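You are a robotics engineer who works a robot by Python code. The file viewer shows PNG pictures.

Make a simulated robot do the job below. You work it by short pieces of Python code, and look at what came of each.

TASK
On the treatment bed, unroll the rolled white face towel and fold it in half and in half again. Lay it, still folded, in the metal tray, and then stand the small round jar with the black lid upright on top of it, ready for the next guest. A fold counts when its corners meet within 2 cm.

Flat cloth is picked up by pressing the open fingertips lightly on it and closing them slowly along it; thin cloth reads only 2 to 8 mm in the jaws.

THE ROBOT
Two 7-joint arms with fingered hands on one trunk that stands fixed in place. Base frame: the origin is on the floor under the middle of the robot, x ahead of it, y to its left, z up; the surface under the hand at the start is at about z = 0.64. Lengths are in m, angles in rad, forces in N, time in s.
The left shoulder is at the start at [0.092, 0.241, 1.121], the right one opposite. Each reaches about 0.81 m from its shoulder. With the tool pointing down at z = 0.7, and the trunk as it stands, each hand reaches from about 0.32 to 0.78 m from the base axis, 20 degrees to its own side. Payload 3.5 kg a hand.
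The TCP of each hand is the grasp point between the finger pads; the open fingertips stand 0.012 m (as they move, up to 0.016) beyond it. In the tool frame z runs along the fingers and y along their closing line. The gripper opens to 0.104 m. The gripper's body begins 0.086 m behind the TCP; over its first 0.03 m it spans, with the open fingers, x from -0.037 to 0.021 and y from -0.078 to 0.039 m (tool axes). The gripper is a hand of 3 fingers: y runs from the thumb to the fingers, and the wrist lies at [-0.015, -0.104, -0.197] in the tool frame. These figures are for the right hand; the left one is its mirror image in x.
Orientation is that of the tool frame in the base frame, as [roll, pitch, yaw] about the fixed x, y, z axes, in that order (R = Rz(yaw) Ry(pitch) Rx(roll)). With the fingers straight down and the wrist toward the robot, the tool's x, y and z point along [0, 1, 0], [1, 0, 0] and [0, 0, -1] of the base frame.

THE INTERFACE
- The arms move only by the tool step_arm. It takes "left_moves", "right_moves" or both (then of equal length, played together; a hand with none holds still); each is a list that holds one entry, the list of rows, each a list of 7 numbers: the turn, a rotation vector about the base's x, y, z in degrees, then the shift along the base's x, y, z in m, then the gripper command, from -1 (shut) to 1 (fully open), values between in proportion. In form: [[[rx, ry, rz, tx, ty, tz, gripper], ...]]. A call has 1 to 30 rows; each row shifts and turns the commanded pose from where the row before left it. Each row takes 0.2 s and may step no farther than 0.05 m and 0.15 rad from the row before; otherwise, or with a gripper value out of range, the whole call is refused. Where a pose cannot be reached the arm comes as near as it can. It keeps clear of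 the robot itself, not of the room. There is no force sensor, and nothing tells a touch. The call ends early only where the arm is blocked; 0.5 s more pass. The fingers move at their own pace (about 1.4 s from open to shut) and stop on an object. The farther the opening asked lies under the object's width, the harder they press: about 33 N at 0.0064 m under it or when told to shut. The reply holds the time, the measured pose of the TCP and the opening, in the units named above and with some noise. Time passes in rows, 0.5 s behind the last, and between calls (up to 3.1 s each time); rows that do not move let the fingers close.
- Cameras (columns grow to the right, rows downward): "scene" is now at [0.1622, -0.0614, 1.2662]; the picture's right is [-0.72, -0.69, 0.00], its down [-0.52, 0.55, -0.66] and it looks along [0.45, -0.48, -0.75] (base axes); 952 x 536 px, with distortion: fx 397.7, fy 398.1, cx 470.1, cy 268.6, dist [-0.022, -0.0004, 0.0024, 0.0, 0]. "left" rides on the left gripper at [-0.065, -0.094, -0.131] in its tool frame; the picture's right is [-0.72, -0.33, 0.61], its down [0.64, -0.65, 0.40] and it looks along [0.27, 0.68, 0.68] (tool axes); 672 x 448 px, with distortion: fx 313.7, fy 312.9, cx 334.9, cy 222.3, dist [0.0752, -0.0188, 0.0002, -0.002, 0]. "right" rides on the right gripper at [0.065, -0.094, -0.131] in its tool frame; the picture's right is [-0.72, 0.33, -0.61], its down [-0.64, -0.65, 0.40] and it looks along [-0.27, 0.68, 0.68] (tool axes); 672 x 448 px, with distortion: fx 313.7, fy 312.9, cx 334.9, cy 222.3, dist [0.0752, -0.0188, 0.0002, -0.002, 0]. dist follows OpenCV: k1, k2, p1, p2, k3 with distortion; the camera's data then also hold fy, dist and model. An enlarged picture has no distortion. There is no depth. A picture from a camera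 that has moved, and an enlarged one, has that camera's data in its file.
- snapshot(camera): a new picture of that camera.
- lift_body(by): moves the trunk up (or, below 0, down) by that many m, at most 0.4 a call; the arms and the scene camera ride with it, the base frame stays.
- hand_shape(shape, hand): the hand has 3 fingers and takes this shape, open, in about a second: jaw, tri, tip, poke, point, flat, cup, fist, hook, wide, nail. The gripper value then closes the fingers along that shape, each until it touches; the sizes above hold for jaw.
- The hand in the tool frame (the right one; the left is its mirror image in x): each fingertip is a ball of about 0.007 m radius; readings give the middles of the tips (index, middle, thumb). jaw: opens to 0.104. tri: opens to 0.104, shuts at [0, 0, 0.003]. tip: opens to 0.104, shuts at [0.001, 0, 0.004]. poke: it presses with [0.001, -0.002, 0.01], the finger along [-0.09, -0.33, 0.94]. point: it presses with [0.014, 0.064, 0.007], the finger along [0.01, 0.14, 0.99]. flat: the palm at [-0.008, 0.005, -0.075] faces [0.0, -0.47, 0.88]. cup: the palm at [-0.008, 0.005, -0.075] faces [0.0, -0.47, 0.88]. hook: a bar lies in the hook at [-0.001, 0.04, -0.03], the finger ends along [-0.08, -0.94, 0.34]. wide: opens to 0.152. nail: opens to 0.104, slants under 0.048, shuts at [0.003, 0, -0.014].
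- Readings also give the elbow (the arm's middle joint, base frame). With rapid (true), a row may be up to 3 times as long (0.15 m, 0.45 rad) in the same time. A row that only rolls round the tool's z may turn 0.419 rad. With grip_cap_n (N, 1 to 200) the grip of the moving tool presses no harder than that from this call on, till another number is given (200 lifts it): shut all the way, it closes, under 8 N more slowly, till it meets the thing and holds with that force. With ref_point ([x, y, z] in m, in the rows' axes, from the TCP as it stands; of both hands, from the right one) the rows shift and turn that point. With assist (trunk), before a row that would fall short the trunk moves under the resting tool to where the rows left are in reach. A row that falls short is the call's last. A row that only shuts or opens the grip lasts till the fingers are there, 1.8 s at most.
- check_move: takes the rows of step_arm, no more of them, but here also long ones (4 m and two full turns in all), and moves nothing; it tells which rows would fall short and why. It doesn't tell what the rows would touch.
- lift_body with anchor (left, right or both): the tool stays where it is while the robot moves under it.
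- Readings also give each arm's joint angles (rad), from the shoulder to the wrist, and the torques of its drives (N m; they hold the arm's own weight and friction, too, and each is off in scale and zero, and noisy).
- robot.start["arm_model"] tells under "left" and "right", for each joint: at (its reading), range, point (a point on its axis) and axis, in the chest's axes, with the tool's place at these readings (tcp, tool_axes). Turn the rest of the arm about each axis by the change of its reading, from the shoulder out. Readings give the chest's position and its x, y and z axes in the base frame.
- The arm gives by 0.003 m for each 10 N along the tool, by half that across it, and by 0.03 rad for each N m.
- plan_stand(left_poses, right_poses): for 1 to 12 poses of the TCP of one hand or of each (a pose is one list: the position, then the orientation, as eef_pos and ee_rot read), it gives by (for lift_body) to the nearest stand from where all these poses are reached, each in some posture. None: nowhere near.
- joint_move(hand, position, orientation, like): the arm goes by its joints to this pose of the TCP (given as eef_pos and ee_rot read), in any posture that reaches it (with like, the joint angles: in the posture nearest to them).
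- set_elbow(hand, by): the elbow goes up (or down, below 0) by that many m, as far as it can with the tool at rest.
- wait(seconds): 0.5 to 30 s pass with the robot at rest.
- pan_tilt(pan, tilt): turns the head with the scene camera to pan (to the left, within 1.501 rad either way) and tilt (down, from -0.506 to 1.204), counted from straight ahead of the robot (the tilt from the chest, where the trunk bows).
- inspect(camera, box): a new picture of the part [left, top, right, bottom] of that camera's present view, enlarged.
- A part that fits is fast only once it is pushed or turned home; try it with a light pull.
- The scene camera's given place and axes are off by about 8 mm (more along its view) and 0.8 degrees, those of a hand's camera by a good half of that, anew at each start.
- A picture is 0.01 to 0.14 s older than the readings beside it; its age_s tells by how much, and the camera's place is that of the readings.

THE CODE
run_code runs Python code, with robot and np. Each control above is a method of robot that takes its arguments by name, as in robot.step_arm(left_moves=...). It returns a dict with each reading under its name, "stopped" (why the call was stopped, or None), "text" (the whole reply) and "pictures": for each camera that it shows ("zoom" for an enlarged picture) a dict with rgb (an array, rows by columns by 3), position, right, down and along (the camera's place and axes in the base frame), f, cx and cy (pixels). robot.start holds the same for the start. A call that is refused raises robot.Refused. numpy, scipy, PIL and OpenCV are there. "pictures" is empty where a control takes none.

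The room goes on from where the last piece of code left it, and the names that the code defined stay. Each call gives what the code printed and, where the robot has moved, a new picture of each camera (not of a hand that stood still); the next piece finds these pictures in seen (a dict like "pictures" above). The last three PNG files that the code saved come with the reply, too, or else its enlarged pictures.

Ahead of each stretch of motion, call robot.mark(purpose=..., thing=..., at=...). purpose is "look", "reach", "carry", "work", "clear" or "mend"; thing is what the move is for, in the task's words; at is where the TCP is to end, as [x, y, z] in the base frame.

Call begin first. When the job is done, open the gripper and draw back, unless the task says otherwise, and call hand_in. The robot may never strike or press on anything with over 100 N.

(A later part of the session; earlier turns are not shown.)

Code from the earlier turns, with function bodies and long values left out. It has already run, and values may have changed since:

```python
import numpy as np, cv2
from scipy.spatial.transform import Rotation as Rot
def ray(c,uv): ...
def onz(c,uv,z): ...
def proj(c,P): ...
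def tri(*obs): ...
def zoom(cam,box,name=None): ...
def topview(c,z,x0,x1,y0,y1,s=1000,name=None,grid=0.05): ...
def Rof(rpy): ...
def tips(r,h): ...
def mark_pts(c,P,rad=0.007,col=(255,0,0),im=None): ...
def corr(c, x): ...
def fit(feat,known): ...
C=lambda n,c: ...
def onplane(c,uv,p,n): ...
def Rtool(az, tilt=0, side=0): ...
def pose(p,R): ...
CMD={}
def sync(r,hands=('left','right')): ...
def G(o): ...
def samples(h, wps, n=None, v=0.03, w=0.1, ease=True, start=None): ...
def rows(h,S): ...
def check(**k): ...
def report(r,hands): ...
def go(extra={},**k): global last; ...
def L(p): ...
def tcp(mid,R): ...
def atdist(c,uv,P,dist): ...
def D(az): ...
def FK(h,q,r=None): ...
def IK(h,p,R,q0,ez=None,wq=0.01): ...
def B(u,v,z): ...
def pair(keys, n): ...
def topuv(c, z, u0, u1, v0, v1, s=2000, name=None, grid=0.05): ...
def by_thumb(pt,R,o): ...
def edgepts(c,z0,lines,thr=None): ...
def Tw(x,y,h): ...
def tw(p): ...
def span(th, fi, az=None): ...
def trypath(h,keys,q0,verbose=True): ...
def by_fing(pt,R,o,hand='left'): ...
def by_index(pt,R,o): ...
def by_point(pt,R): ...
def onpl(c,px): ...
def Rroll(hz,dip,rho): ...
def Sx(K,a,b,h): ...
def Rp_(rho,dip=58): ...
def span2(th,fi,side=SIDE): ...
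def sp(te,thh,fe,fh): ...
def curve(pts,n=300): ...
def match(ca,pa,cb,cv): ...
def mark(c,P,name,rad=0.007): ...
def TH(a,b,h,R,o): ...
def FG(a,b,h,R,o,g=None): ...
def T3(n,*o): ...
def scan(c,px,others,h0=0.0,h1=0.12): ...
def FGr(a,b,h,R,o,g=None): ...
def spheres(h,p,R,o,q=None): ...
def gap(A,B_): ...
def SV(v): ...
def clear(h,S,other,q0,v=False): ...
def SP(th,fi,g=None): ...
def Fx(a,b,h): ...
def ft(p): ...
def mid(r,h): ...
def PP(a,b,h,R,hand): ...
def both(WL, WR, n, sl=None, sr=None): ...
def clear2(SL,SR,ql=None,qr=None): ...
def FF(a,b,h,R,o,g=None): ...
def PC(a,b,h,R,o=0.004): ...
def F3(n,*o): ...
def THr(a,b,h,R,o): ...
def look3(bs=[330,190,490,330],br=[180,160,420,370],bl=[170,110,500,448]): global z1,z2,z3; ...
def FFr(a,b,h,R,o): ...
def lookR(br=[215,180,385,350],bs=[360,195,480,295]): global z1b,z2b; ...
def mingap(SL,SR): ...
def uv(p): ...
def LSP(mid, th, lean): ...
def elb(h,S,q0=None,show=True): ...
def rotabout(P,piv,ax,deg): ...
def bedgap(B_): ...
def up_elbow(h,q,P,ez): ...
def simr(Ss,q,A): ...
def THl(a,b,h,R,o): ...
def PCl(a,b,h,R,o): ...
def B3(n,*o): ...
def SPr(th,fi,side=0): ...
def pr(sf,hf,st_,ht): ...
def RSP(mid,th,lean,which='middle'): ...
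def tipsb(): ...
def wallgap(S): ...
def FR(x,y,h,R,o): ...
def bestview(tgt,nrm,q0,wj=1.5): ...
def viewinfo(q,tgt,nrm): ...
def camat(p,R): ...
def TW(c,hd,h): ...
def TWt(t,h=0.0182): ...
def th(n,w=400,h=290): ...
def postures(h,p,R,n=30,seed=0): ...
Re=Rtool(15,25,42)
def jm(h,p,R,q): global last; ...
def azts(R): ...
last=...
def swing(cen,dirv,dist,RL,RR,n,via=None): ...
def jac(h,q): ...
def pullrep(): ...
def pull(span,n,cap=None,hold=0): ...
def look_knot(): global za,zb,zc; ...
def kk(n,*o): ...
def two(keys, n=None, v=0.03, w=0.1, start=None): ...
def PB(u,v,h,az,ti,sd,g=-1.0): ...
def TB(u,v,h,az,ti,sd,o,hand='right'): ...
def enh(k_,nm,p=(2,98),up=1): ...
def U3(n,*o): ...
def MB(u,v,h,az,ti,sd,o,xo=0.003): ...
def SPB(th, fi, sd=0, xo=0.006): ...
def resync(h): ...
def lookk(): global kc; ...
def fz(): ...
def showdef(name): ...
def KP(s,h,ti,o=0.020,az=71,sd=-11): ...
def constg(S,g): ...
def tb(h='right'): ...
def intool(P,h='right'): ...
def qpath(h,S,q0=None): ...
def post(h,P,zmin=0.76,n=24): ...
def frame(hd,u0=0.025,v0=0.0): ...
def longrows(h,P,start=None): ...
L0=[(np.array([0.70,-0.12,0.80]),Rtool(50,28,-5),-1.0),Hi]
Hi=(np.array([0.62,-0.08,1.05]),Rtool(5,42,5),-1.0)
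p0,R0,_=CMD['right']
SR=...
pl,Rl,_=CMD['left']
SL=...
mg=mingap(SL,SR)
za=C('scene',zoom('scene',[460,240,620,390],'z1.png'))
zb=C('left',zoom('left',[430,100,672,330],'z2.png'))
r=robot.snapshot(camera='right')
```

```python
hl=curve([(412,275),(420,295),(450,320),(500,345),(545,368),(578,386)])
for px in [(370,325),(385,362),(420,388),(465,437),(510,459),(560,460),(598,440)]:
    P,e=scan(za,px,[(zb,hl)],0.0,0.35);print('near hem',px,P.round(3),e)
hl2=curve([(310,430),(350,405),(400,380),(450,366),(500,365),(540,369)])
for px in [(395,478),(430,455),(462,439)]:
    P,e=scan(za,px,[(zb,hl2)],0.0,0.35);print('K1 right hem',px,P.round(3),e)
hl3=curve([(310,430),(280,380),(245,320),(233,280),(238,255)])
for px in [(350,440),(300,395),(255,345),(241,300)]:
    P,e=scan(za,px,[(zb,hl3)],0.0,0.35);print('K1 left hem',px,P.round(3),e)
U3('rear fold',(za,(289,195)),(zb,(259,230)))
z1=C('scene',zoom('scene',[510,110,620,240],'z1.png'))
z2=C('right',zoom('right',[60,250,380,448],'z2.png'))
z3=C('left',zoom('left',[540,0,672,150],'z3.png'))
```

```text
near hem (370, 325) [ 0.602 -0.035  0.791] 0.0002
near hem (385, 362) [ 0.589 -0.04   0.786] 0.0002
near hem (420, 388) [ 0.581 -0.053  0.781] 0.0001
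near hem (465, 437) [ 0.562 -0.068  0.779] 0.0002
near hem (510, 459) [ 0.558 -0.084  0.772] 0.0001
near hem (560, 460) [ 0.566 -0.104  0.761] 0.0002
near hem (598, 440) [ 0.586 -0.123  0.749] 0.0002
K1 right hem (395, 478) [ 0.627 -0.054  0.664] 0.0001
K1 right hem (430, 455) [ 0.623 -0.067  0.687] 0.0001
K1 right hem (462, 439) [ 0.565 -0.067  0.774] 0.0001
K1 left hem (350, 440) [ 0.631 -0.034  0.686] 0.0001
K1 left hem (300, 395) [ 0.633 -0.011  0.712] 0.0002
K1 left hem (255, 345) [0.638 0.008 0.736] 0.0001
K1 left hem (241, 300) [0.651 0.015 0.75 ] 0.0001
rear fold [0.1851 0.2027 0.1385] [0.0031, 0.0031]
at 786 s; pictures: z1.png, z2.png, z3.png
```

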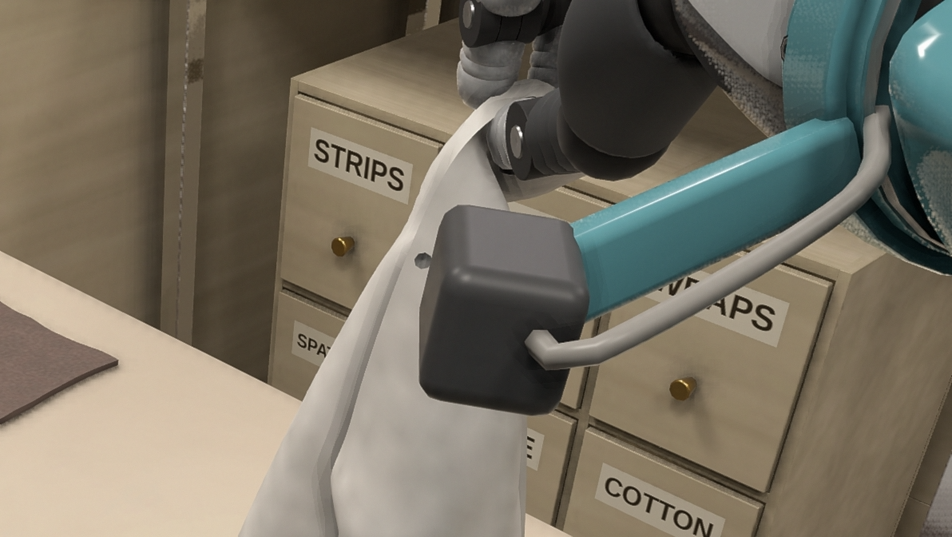

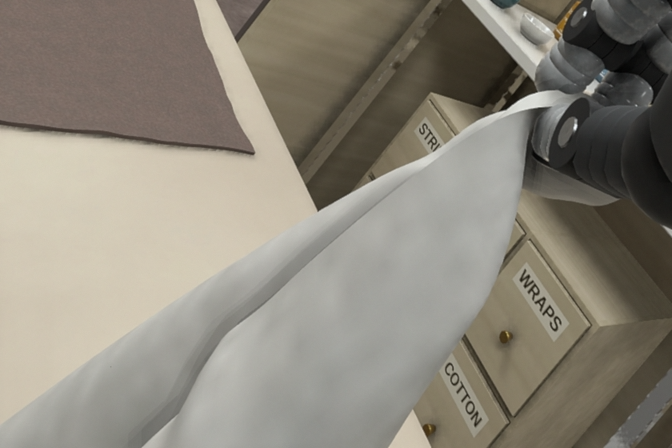

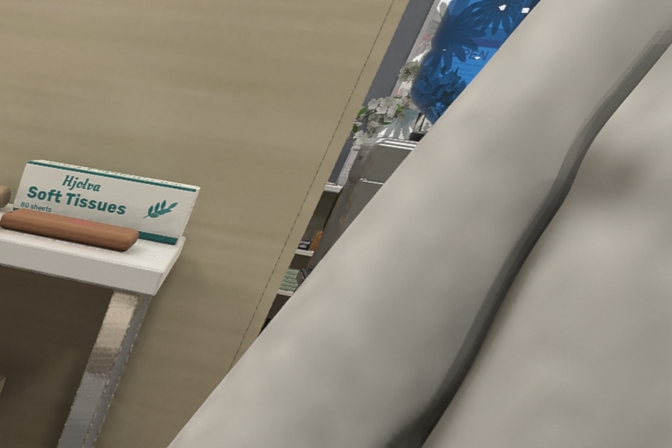

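```python
Hi2=(np.array([0.615,-0.04,1.05]),Rtool(62,8,-42),-1.0)
SR=samples('right',[Hi2],v=0.03,w=0.12);print(len(SR))
mg=mingap([CMD['left']]*len(SR),SR);ez,qe=elb('right',SR);r=check(right=SR)
if 'every row' in r['text'] and mg>0.02 and qe[5]>-1.95:
    robot.mark(purpose='mend',thing='white face towel: turn its next corner to the left hand',at=[float(x) for x in Hi2[0]])
    go(right=SR)
    print(last['right_fingertips'])
    za=C('scene',zoom('scene',[400,170,640,400],'z1.png'))
    zb=C('left',zoom('left',[380,20,672,330],'z2.png'))
```

```text
12
gap 0.256 jar 0.195
right elbow min z 0.896 end [ 0.43  -0.288  0.99 ] wrist min z 1.127 q [ 1.72  0.22 -0.75  1.88  0.7  -1.71 -0.16] err 0.0000
every row is in reach
right fingertips at the last pose, as now bent (base frame): [[0.616, -0.032, 1.043], [0.626, -0.04, 1.055], [0.613, -0.047, 1.047]]
right pos [ 0.6133 -0.0408  1.0475] err mm [-1.7 -0.8 -2.5] rot err [ 0.2 -0.2  0.3] open 0.0032 
   q [1.71, 0.239, -0.759, 1.892, 0.702, -1.695, -0.145] tau [14.35, -0.97, 5.28, 1.03, -0.45, 0.57, 0.03] elbow [0.4293, -0.2924, 0.9899]
t 789.0 stopped None chest [0.1121, 0.0009, 1.029] []
[[0.006, 0.0078, 0.0043], [-0.01, 0.0062, 0.0032], [-0.0005, -0.0064, 0.0024]]
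at 791 s; pictures: scene, right, z1.png, z2.png
```

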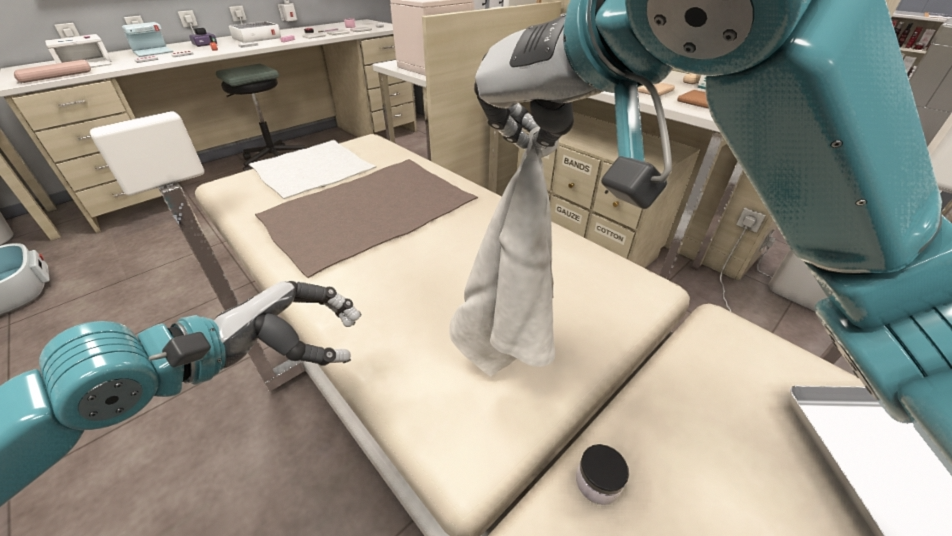

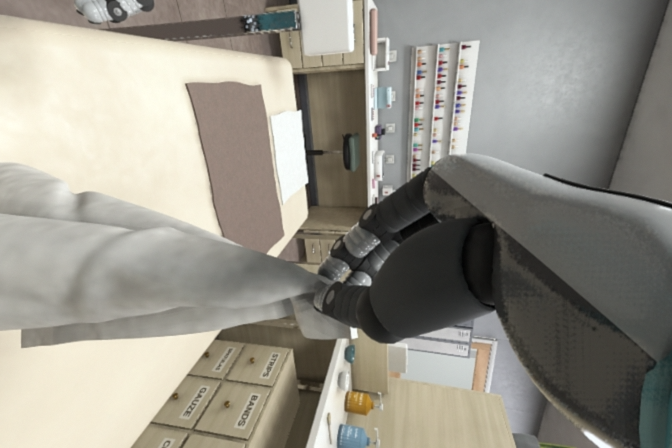

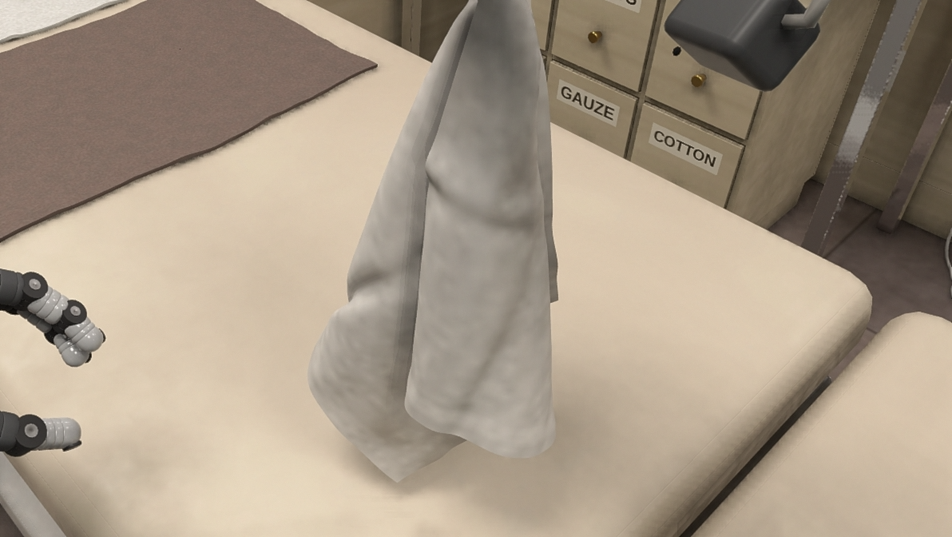

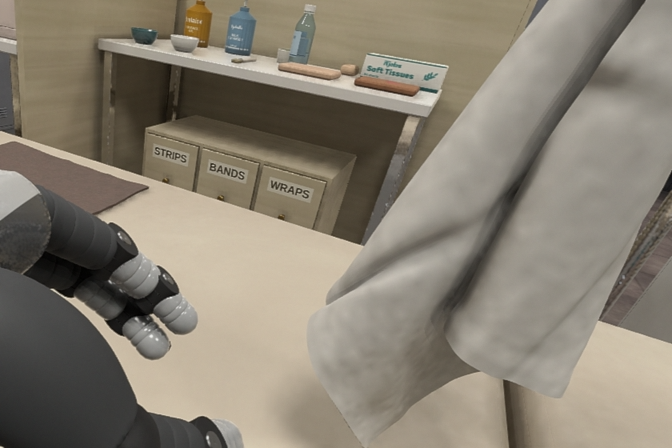

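```python
hl=curve([(447,325),(452,347),(480,368),(520,385),(550,397),(565,397)])
Hm=[]
for px in [(406,400),(415,420),(440,431),(465,438),(490,452),(520,458),(550,445)]:
    P,e=scan(za,px,[(zb,hl)],0.0,0.35);print('near hem',px,P.round(3),e);Hm.append(P)
U3('K1',(za,(398,482)),(zb,(365,450)))
dz=np.array([0,0,0.07])
Hi3=(Hi2[0]+dz,Rtool(58,14,-46),-1.0)
SR=samples('right',[Hi3],n=12);elb('right',SR)
Rl=Rtool(-12,0,-120)
Mi=np.array([0.570,-0.022,0.78])+dz
pre=(tcp(Mi,Rl)-0.05*Rl[:,2]+np.array([0,0,-0.012]),Rl,G(0.036))
SL=constg(samples('left',[pre],n=12),G(0.036));elb('left',SL);mingap(SL,SR);r=check(left=SL,right=SR);print(pre[0],Rl.round(2))
print('wrist',pre[0]+Rl@[0.015,-0.104,-0.197],uv(pre[0]+Rl@[0.015,-0.104,-0.197]),'cam',pre[0]+Rl@[-0.065,-0.094,-0.131])
```

```text
near hem (406, 400) [ 0.587 -0.008  0.786] 0.0002
near hem (415, 420) [ 0.574 -0.013  0.785] 0.0001
near hem (440, 431) [ 0.571 -0.027  0.78 ] 0.0001
near hem (465, 438) [ 0.572 -0.041  0.773] 0.0001
near hem (490, 452) [ 0.566 -0.055  0.769] 0.0002
near hem (520, 458) [ 0.569 -0.073  0.761] 0.0002
near hem (550, 445) [ 0.595 -0.095  0.741] 0.0001
K1 [0.1397 0.1577 0.028 ] [0.0006, 0.0006]
right elbow min z 0.994 end [ 0.432 -0.277  1.034] wrist min z 1.192 q [ 1.85  0.19 -0.74  1.83  0.64 -1.74 -0.1 ] err 0.0000
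left elbow min z 0.740 end [0.24  0.258 0.74 ] wrist min z 0.700 q [ 0.59  0.08 -0.24  1.28  2.26 -0.95 -0.05] err 0.0000
gap 0.269 jar 0.200
every row is in reach
left fingertips at the last pose, as now bent (base frame): [[0.606, 0.017, 0.819], [0.605, 0.009, 0.804], [0.552, 0.027, 0.813]]
right fingertips at the last pose, as now bent (base frame): [[0.618, -0.032, 1.113], [0.624, -0.042, 1.125], [0.612, -0.047, 1.115]]
[0.5796 0.0233 0.8113] [[-0.1   0.98 -0.18]
 [-0.49 -0.21 -0.85]
 [-0.87  0.    0.5 ]]
wrist [0.5118 0.2045 0.6998] [ 0.2191 -0.0631  0.0586] cam [0.518  0.1856 0.802 ]
at 791 s; pictures: scene
```

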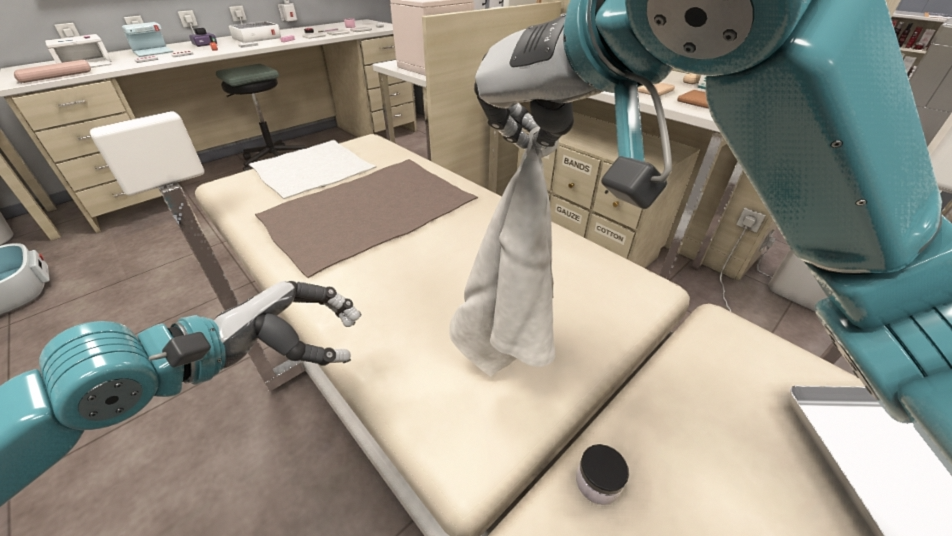

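```python
dz=np.array([0,0,0.08])
Hi3=(Hi2[0]+dz,Rtool(58,14,-46),-1.0)
Rl=Rtool(-10,0,-116)
pre=(np.array([0.566,0.030,0.818]),Rl,G(0.034))
SR=samples('right',[Hi3],n=13)
SL=constg(samples('left',[pre],n=13),G(0.034));elb('left',SL);elb('right',SR);mg=mingap(SL,SR);r=check(left=SL,right=SR)
print('wrist',uv(pre[0]+Rl@[0.015,-0.104,-0.197]))
if 'every row' in r['text']:
    robot.mark(purpose='mend',thing='white face towel: second corner',at=[float(x) for x in pre[0]])
    go(left=SL,right=SR)
    za=C('scene',zoom('scene',[440,230,600,360],'z1.png'))
    zb=C('left',zoom('left',[220,110,520,380],'z2.png'))
```

```text
left elbow min z 0.735 end [0.22  0.277 0.735] wrist min z 0.718 q [ 0.53  0.14 -0.26  1.44  2.21 -0.85  0.01] err 0.0000
right elbow min z 0.994 end [ 0.431 -0.275  1.041] wrist min z 1.192 q [ 1.88  0.18 -0.73  1.8   0.65 -1.74 -0.11] err 0.0000
gap 0.268 jar 0.204
every row is in reach
left fingertips at the last pose, as now bent (base frame): [[0.593, 0.025, 0.826], [0.592, 0.017, 0.81], [0.539, 0.033, 0.82]]
right fingertips at the last pose, as now bent (base frame): [[0.618, -0.032, 1.123], [0.624, -0.042, 1.136], [0.612, -0.047, 1.125]]
wrist [ 0.2144 -0.0845  0.077 ]
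left pos [0.5683 0.0304 0.8182] err mm [2.3 0.4 0.2] rot err [-0.1 -0.2 -0.1] open 0.0351 
   q [0.538, 0.171, -0.297, 1.436, 2.262, -0.831, -0.019] tau [8.84, 0.18, 2.73, 4.85, 0.78, -0.3, -0.41] elbow [0.2225, 0.2849, 0.7359]
right pos [ 0.614  -0.0415  1.1279] err mm [-1.  -1.5 -2.1] rot err [-0.2 -0.   0.1] open 0.0035 
   q [1.909, 0.22, -0.778, 1.81, 0.696, -1.709, -0.066] tau [13.3, -0.47, 4.99, 0.12, -0.64, 0.65, 0.07] elbow [0.4302, -0.288, 1.0516]
t 793.7 stopped None chest [0.1119, 0.0009, 1.0295] []
at 794 s; pictures: scene, right, left, z1.png, z2.png
```

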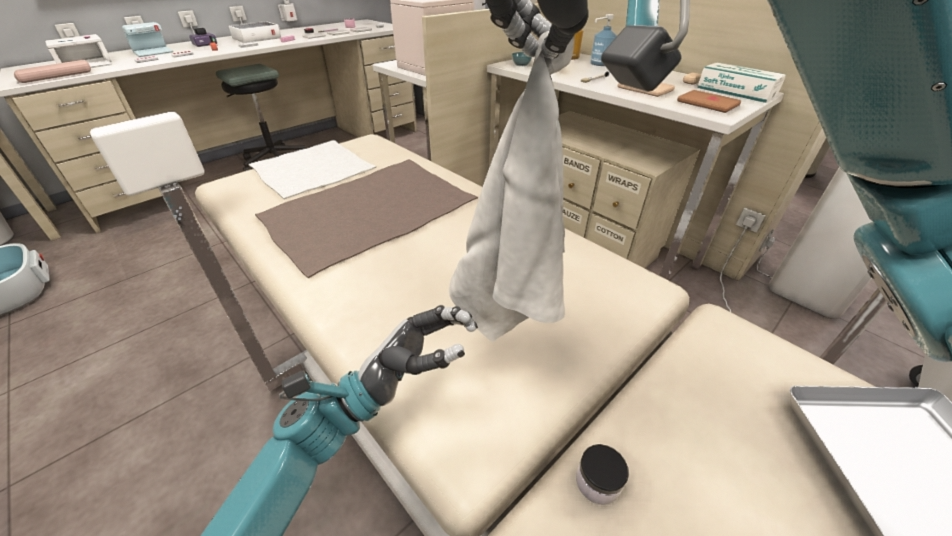

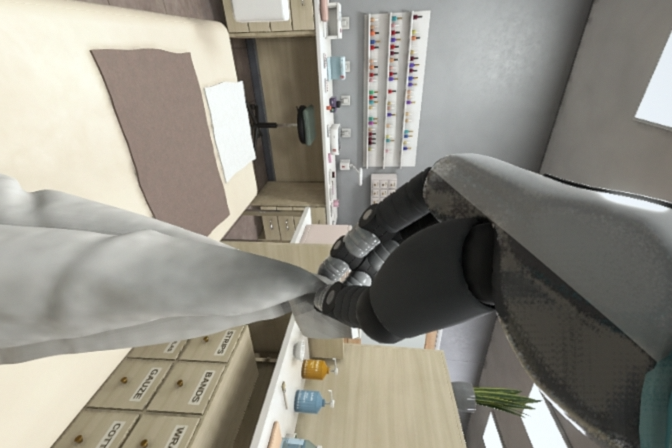

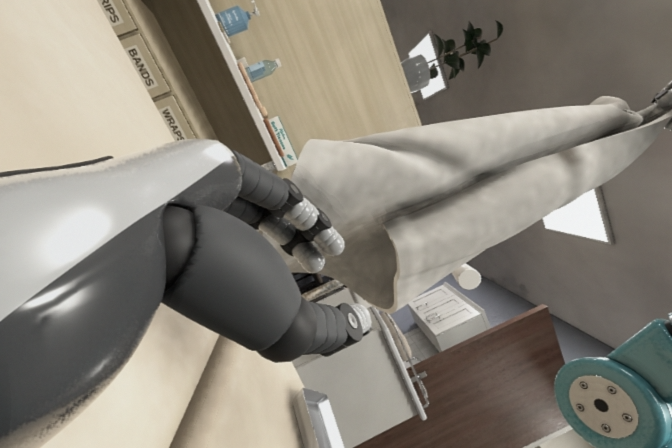

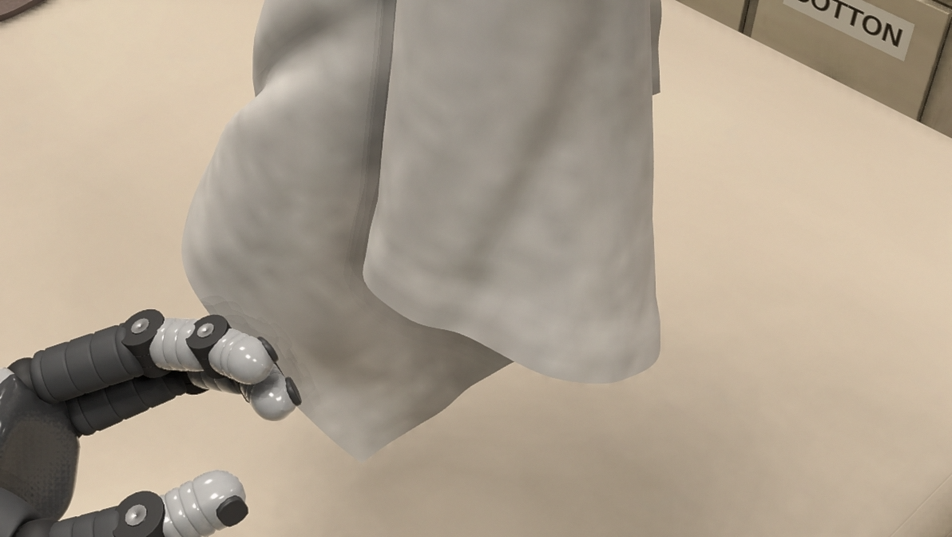

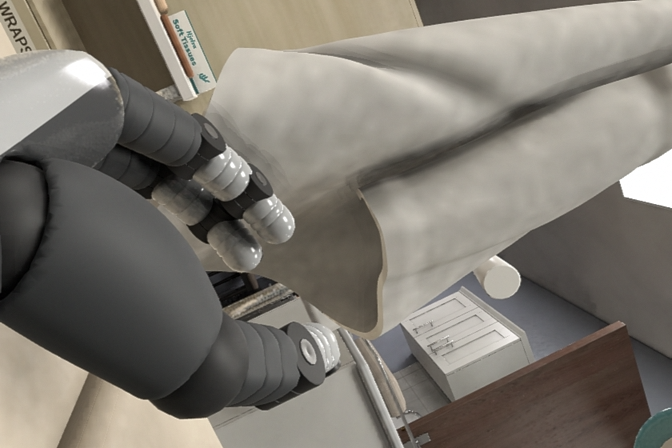

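```python
zb2=C('left',zoom('left',[355,195,435,275]))
enh(zb2,'z2.png',(1,99))
zb3=C('left',zoom('left',[400,90,672,260]))
enh(zb3,'z3.png',(3,97))
hl=curve([(357,192),(375,215),(383,240),(386,265),(382,295),(383,320),(375,335)])
for px in [(364,272),(375,295),(410,320),(455,332),(510,361),(560,378),(620,382),(658,360)]:
    P,e=scan(za,px,[(zb,hl)],0.1,0.35);print('near hem',px,P.round(3),e,proj(zb,P).round(0))
```

```text
near hem (364, 272) [ 0.589 -0.009  0.866] 0.0001 [[378. 223.]]
near hem (375, 295) [ 0.581 -0.012  0.864] 0.0002 [[384. 243.]]
near hem (410, 320) [ 0.575 -0.022  0.861] 0.0002 [[385. 268.]]
near hem (455, 332) [ 0.573 -0.035  0.859] 0.0003 [[384. 286.]]
near hem (510, 361) [ 0.566 -0.05   0.855] 0.0003 [[382. 314.]]
near hem (560, 378) [ 0.564 -0.064  0.851] 0.0001 [[377. 331.]]
near hem (620, 382) [ 0.565 -0.082  0.849] 0.0028 [[374. 340.]]
near hem (658, 360) [ 0.571 -0.092  0.852] 0.0003 [[375. 334.]]
at 794 s; pictures: z2.png, z3.png
```

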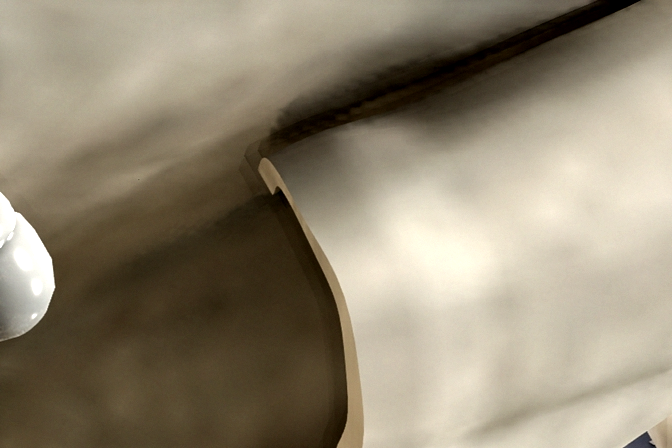

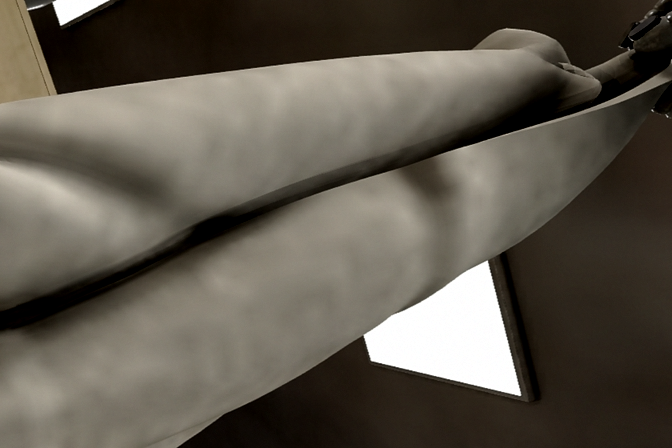

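```python
Rl=Rtool(-12,0,-121)
Mi=np.array([0.571,-0.030,0.872])
wp=[(tcp(Mi+np.array([0,0.016,-0.030]),Rl),Rl,0),(tcp(Mi,Rl),Rl,0)]
SL=constg(samples('left',wp,v=0.012),G(0.028));print(len(SL));elb('left',SL)
robot.mark(purpose='mend',thing='white face towel: second corner',at=[float(x) for x in SL[-1][0]])
go(left=SL)
print(tips(last,'left').round(3))
za=C('scene',zoom('scene',[450,240,590,345],'z1.png'))
zb=C('left',zoom('left',[260,190,440,370],'z2.png'))
```

```text
9
left elbow min z 0.738 end [0.242 0.252 0.742] wrist min z 0.718 q [ 0.6   0.07 -0.39  1.48  2.23 -0.7   0.07] err 0.0000
left pos [ 0.5723 -0.0278  0.8696] err mm [ 0.7 -0.7 -0.6] rot err [-0.1  0.2 -0.3] open 0.0271 
   q [0.611, 0.084, -0.4, 1.487, 2.241, -0.689, 0.068] tau [9.2, -1.41, 2.08, 5.34, 0.57, -0.13, -0.35] elbow [0.2439, 0.2532, 0.7433]
t 796.0 stopped None chest [0.1124, 0.0009, 1.0285] []
[[ 0.593 -0.032  0.877]
 [ 0.592 -0.041  0.862]
 [ 0.55  -0.026  0.871]]
at 798 s; pictures: scene, left, z1.png, z2.png
```

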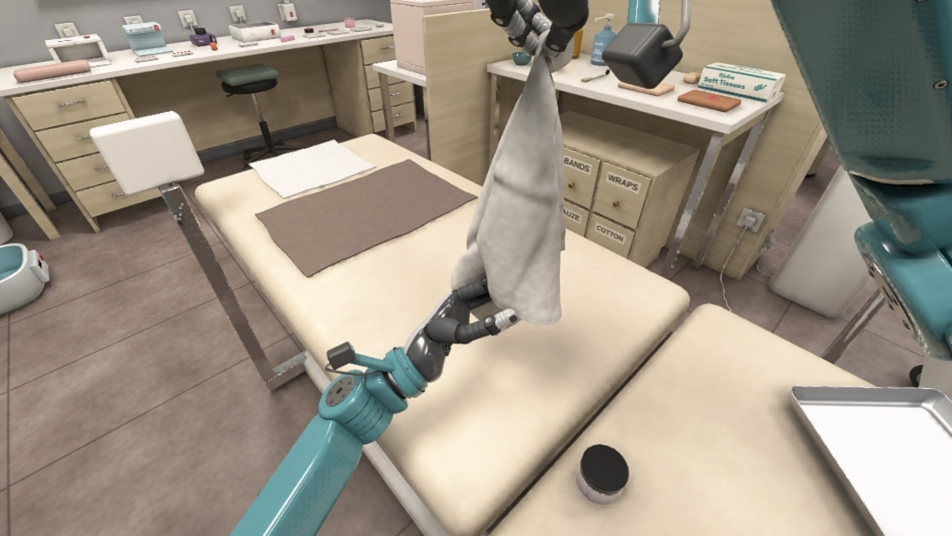

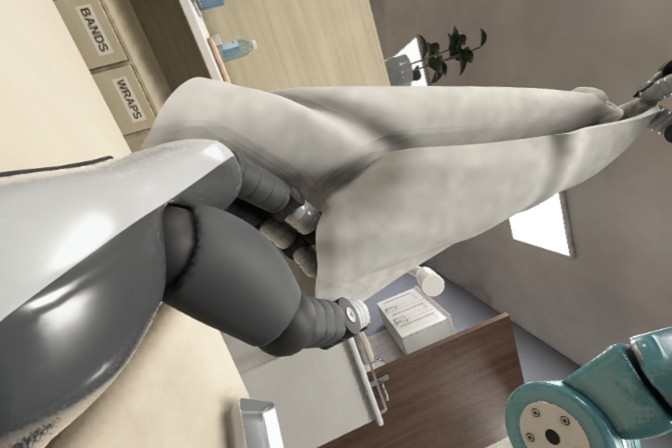

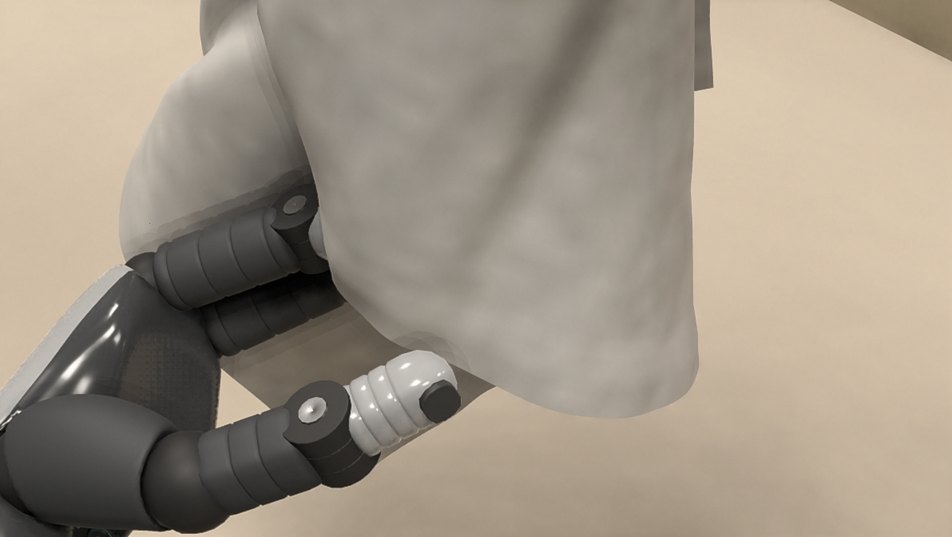

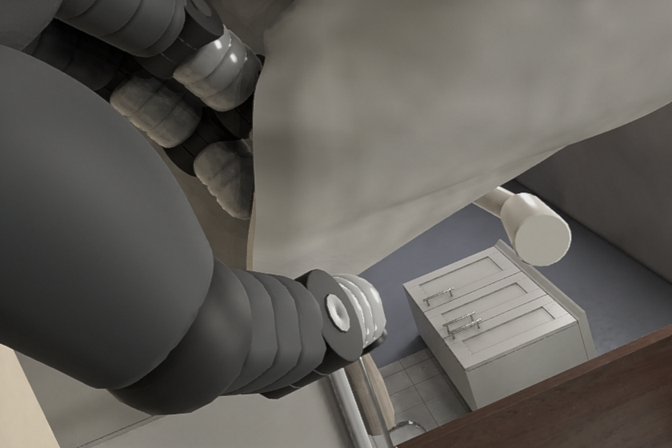

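```python
Rl2=Rtool(-14,0,-118)
wp=[(tcp(np.array([0.566,-0.029,0.876]),Rl),Rl,0),(tcp(np.array([0.520,-0.012,0.890]),Rl2),Rl2,0)]
SL=constg(samples('left',wp,v=0.008),G(0.011));print(len(SL));elb('left',SL);r=check(left=SL)
if 'every row' in r['text']:
    robot.mark(purpose='mend',thing='white face towel: second corner',at=[float(x) for x in SL[-1][0]])
    go(left=SL)
    print(tips(last,'left').round(3))
    za=C('scene',zoom('scene',[440,240,600,370],'z1.png'))
    zb=C('left',zoom('left',[260,150,480,370],'z2.png'))
```

```text
9
left elbow min z 0.737 end [0.213 0.303 0.737] wrist min z 0.757 q [ 0.51  0.25 -0.45  1.77  2.19 -0.59  0.2 ] err 0.0000
every row is in reach
left fingertips at the last pose, as now bent (base frame): [[0.542, -0.014, 0.896], [0.54, -0.022, 0.881], [0.499, -0.006, 0.89]]
left pos [ 0.5221 -0.0091  0.8884] err mm [ 1.4 -0.1  0. ] rot err [ 0.2 -0.1  0.2] open 0.0098 
   q [0.51, 0.241, -0.442, 1.772, 2.176, -0.597, 0.213] tau [7.32, 0.42, 3.03, 5.06, 0.65, -0.11, -0.37] elbow [0.2147, 0.3018, 0.7392]
t 802.1 stopped None chest [0.1123, 0.0009, 1.0285] []
[[ 0.534 -0.012  0.896]
 [ 0.532 -0.021  0.88 ]
 [ 0.509 -0.008  0.89 ]]
at 804 s; pictures: scene, left, z1.png, z2.png
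```

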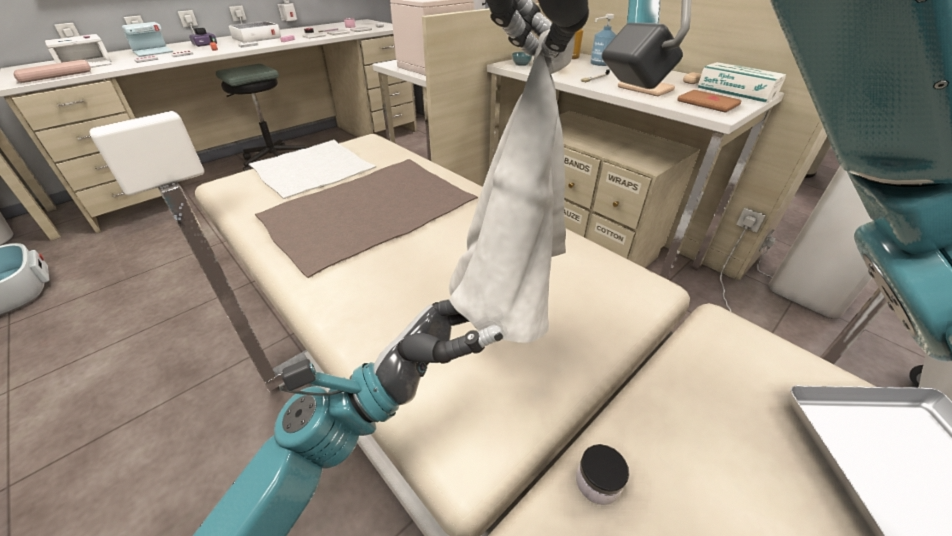

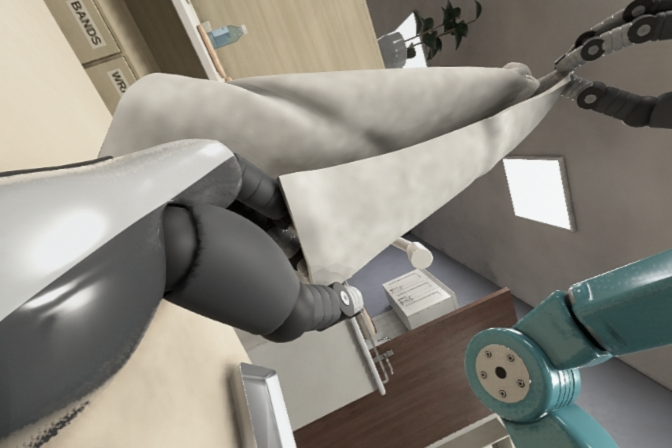

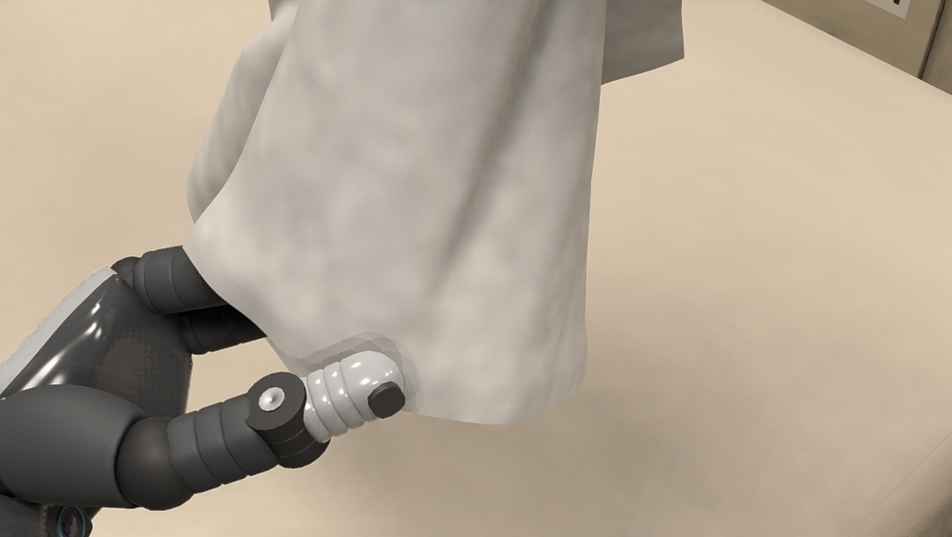

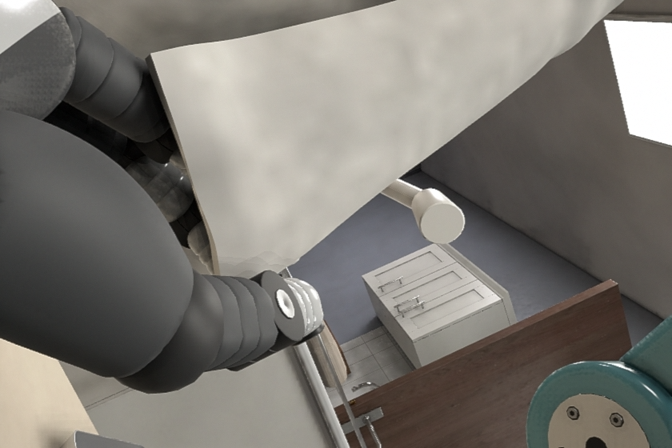

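```python
k3=B3('K3',(za,(183,248)),(zb,(150,54)));print(intool(k3,'left').round(4))
hl=curve([(150,54),(170,115),(190,180),(207,235),(218,275)])
for px in [(215,290),(255,322),(285,362)]:
    P,e=scan(za,px,[(zb,hl)],0.15,0.35);print('hem',px,P.round(3),e,intool(P,'left').round(4))
tl=curve([(150,54),(250,37),(350,14),(405,0)])
for px in [(205,212),(235,170),(255,110),(285,30)]:
    P,e=scan(za,px,[(zb,tl)],0.15,0.4);print('top edge',px,P.round(3),e,intool(P,'left').round(4))
pr=np.array(last['right_eef_pos']);print(np.linalg.norm(k3-pr),np.linalg.norm(np.array(last['left_eef_pos'])-pr),last['left_fingertips'])
```

```text
K3 [0.5619 0.0403 0.8815] [0.0006, 0.0006]
[-0.0207  0.0269 -0.0541]
hem (215, 290) [0.549 0.031 0.88 ] 0.0001 [-0.0135  0.0165 -0.0443]
hem (255, 322) [0.539 0.02  0.878] 0.0001 [-0.0061  0.0097 -0.0334]
hem (285, 362) [0.527 0.012 0.877] 0.0001 [ 0.0004 -0.0002 -0.0244]
top edge (205, 212) [0.562 0.034 0.895] 0.0001 [-0.0301  0.0287 -0.0427]
top edge (235, 170) [0.566 0.026 0.907] 0.0 [-0.0375  0.034  -0.031 ]
top edge (255, 110) [0.566 0.021 0.927] 0.0001 [-0.0528  0.0356 -0.0172]
top edge (285, 30) [0.568 0.014 0.951] 0.0001 [-0.0709  0.0391  0.    ]
0.2645870701420239 0.2584023606703313 [[-0.0064, 0.0125, 0.0037], [0.0112, 0.0122, 0.004], [-0.0008, -0.0127, 0.0025]]
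at 804 s; pictures: none, as the robot has not moved
```

```python
Rl3=Rtool(-24,0,-90)
wp=[(tcp(np.array([0.538,0.008,0.889]),Rtool(-19,0,-106)),Rtool(-19,0,-106),0),(tcp(np.array([0.556,0.030,0.892]),Rl3),Rl3,0)]
SL=constg(samples('left',wp,v=0.008,w=0.08),G(0.016));print(len(SL));elb('left',SL);r=check(left=SL)
if 'every row' in r['text']:
    robot.mark(purpose='mend',thing='white face towel: second corner',at=[float(x) for x in SL[-1][0]])
    go(left=SL)
    print(tips(last,'left').round(3))
    za=C('scene',zoom('scene',[400,230,560,360],'z1.png'))
    zb=C('left',zoom('left',[250,170,450,370],'z2.png'))
```

```text
9
left elbow min z 0.739 end [0.3   0.381 0.813] wrist min z 0.785 q [ 0.91  0.53 -0.56  1.65  2.04 -0.84  0.42] err 0.0000
every row is in reach
left fingertips at the last pose, as now bent (base frame): [[0.567, 0.025, 0.898], [0.567, 0.025, 0.881], [0.545, 0.036, 0.892]]
left pos [0.5588 0.0341 0.8917] err mm [ 1.4  0.9 -0.3] rot err [ 0. -0.  0.] open 0.015 
   q [0.915, 0.545, -0.578, 1.651, 2.053, -0.826, 0.412] tau [10.87, 3.04, 5.38, 3.43, 0.69, 0.34, -0.31] elbow [0.3018, 0.3829, 0.8127]
t 806.2 stopped None chest [0.1123, 0.0009, 1.0287] []
[[0.571 0.025 0.898]
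 [0.571 0.024 0.881]
 [0.543 0.038 0.892]]
at 807 s; pictures: scene, left, z1.png, z2.png
```

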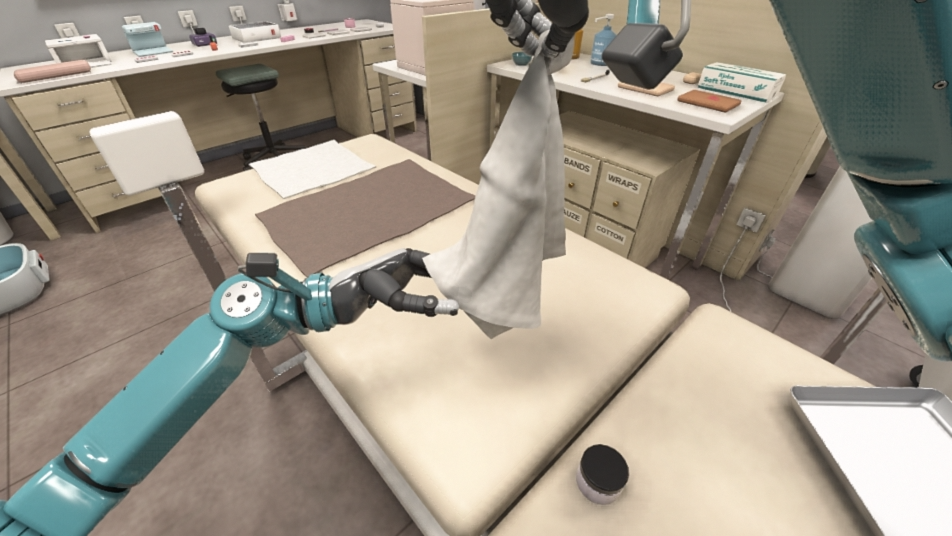

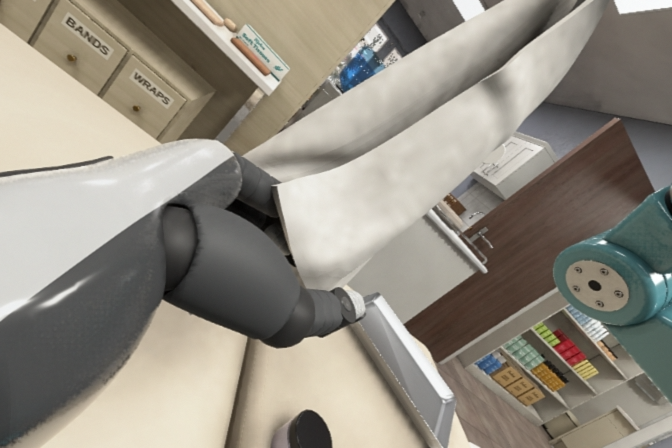

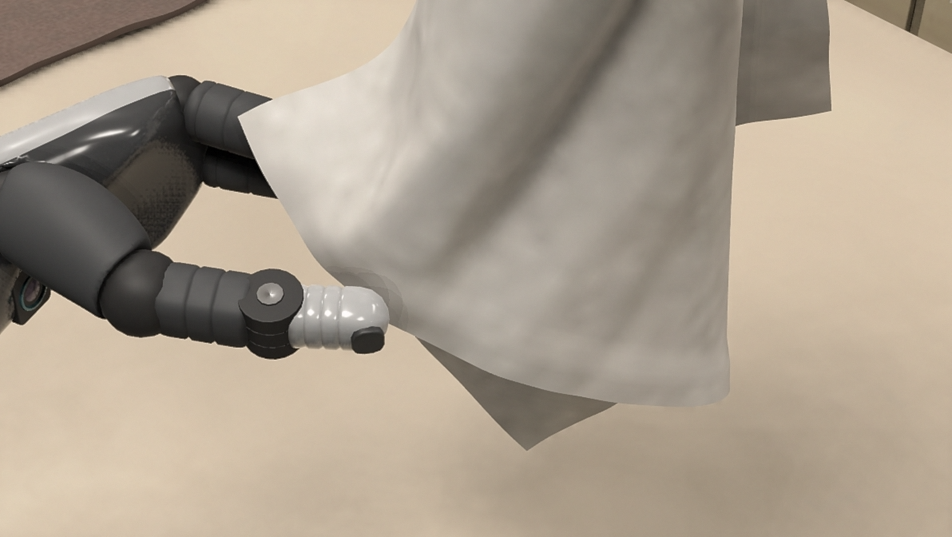

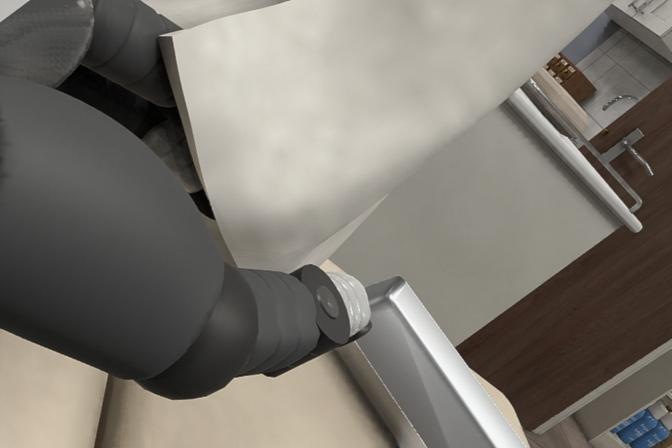

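```python
k3=B3('K3',(za,(238,117)),(zb,(160,36)));print(intool(k3,'left').round(4))
Rl3=Rtool(-22,0,-88)
wp=[(tcp(np.array([0.592,0.014,0.887]),Rl3),Rl3,0)]
SL=constg(samples('left',wp,v=0.007,w=0.08),G(0.030));print(len(SL));elb('left',SL);r=check(left=SL)
if 'every row' in r['text']:
    robot.mark(purpose='mend',thing='white face towel: second corner',at=[float(x) for x in SL[-1][0]])
    go(left=SL)
    print(tips(last,'left').round(3))
    za=C('scene',zoom('scene',[420,220,580,350],'z1.png'))
    zb=C('left',zoom('left',[250,170,450,370],'z2.png'))
```

```text
K3 [0.6013 0.0739 0.9087] [0.0007, 0.0007]
[-0.0169  0.0227 -0.0537]
8
left elbow min z 0.816 end [0.325 0.362 0.823] wrist min z 0.877 q [ 1.    0.47 -0.62  1.51  2.01 -0.82  0.39] err 0.0000
every row is in reach
left fingertips at the last pose, as now bent (base frame): [[0.606, 0.008, 0.893], [0.607, 0.009, 0.876], [0.578, 0.021, 0.887]]
left pos [0.5958 0.018  0.8881] err mm [2.5 0.8 1. ] rot err [-0.2 -0.1 -0.1] open 0.028 
   q [1.005, 0.464, -0.607, 1.504, 2.009, -0.836, 0.386] tau [12.25, 1.52, 5.75, 3.64, 0.83, 0.32, -0.39] elbow [0.3238, 0.3641, 0.8212]
t 808.9 stopped None chest [0.1123, 0.0009, 1.0287] []
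[[0.614 0.005 0.894]
 [0.614 0.007 0.877]
 [0.573 0.023 0.887]]
at 811 s; pictures: scene, left, z1.png, z2.png
```

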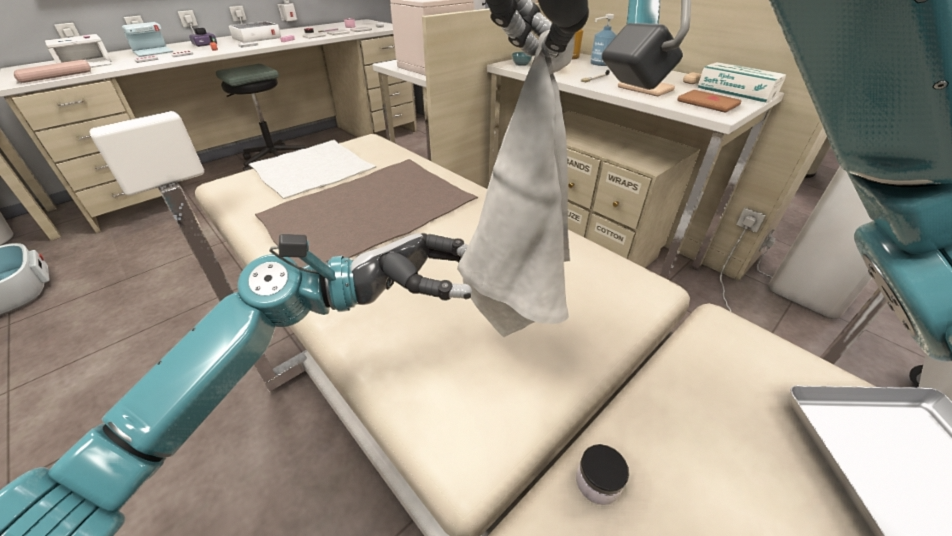

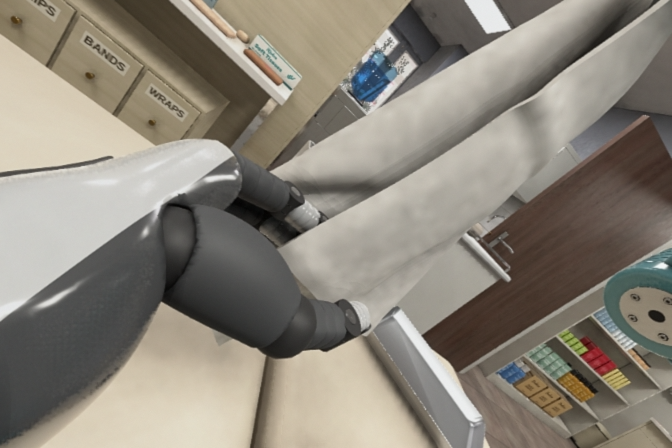

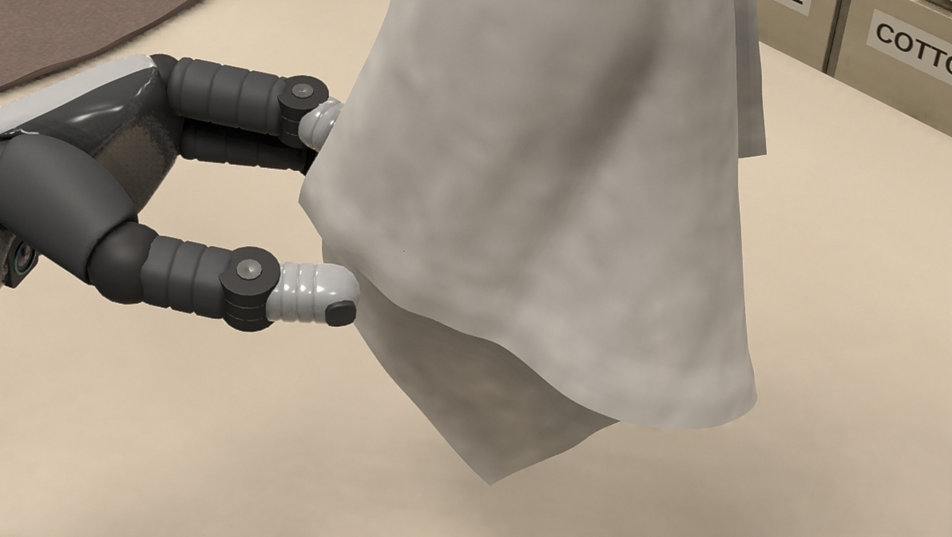

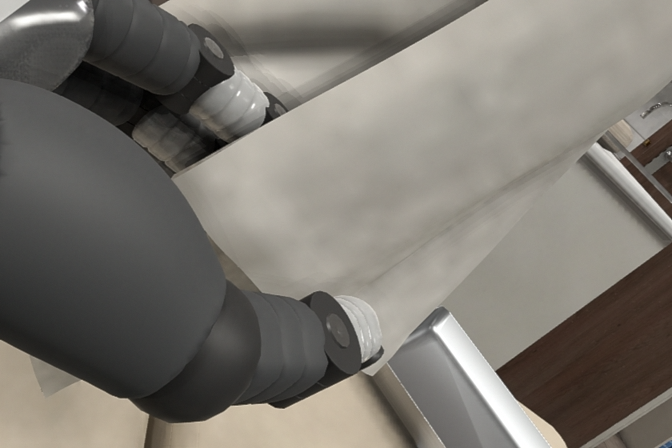

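```python
k3=B3('K3',(za,(299,202)),(zb,(172,178)));print(intool(k3,'left').round(4))
hl=curve([(172,178),(200,225),(225,258),(250,282)])
for px in [(312,222),(330,250),(350,270)]:
    P,e=scan(za,px,[(zb,hl)],0.15,0.35);print('hem',px,P.round(3),e,intool(P,'left').round(4))
tl=curve([(172,178),(230,143),(300,103),(400,50),(490,0)])
for px in [(310,168),(330,135),(355,85),(380,25)]:
    P,e=scan(za,px,[(zb,tl)],0.15,0.4);print('top edge',px,P.round(3),e,intool(P,'left').round(4))
pr=np.array(last['right_eef_pos']);print(np.linalg.norm(k3-pr),last['left_fingertips'])
```

```text
K3 [0.6221 0.0361 0.8772] [0.0009, 0.0009]
[ 0.0118  0.0176 -0.0263]
hem (312, 222) [0.619 0.032 0.874] 0.0001 [ 0.0151  0.0158 -0.0209]
hem (330, 250) [0.61  0.026 0.87 ] 0.0002 [ 0.0183  0.0101 -0.0122]
hem (350, 270) [0.604 0.02  0.868] 0.0001 [ 0.0206  0.007  -0.0042]
top edge (310, 168) [0.619 0.032 0.894] 0.0002 [-0.0048  0.0163 -0.0221]
top edge (330, 135) [0.618 0.026 0.907] 0.0002 [-0.018   0.0177 -0.0165]
top edge (355, 85) [0.615 0.019 0.927] 0.0001 [-0.0383  0.0174 -0.0092]
top edge (380, 25) [0.611 0.012 0.949] 0.0002 [-0.061   0.0162 -0.002 ]
0.262384985299631 [[-0.0063, 0.0218, 0.0046], [0.0112, 0.0216, 0.004], [0.0005, -0.0226, 0.0037]]
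at 811 s; pictures: none, as the robot has not moved
```

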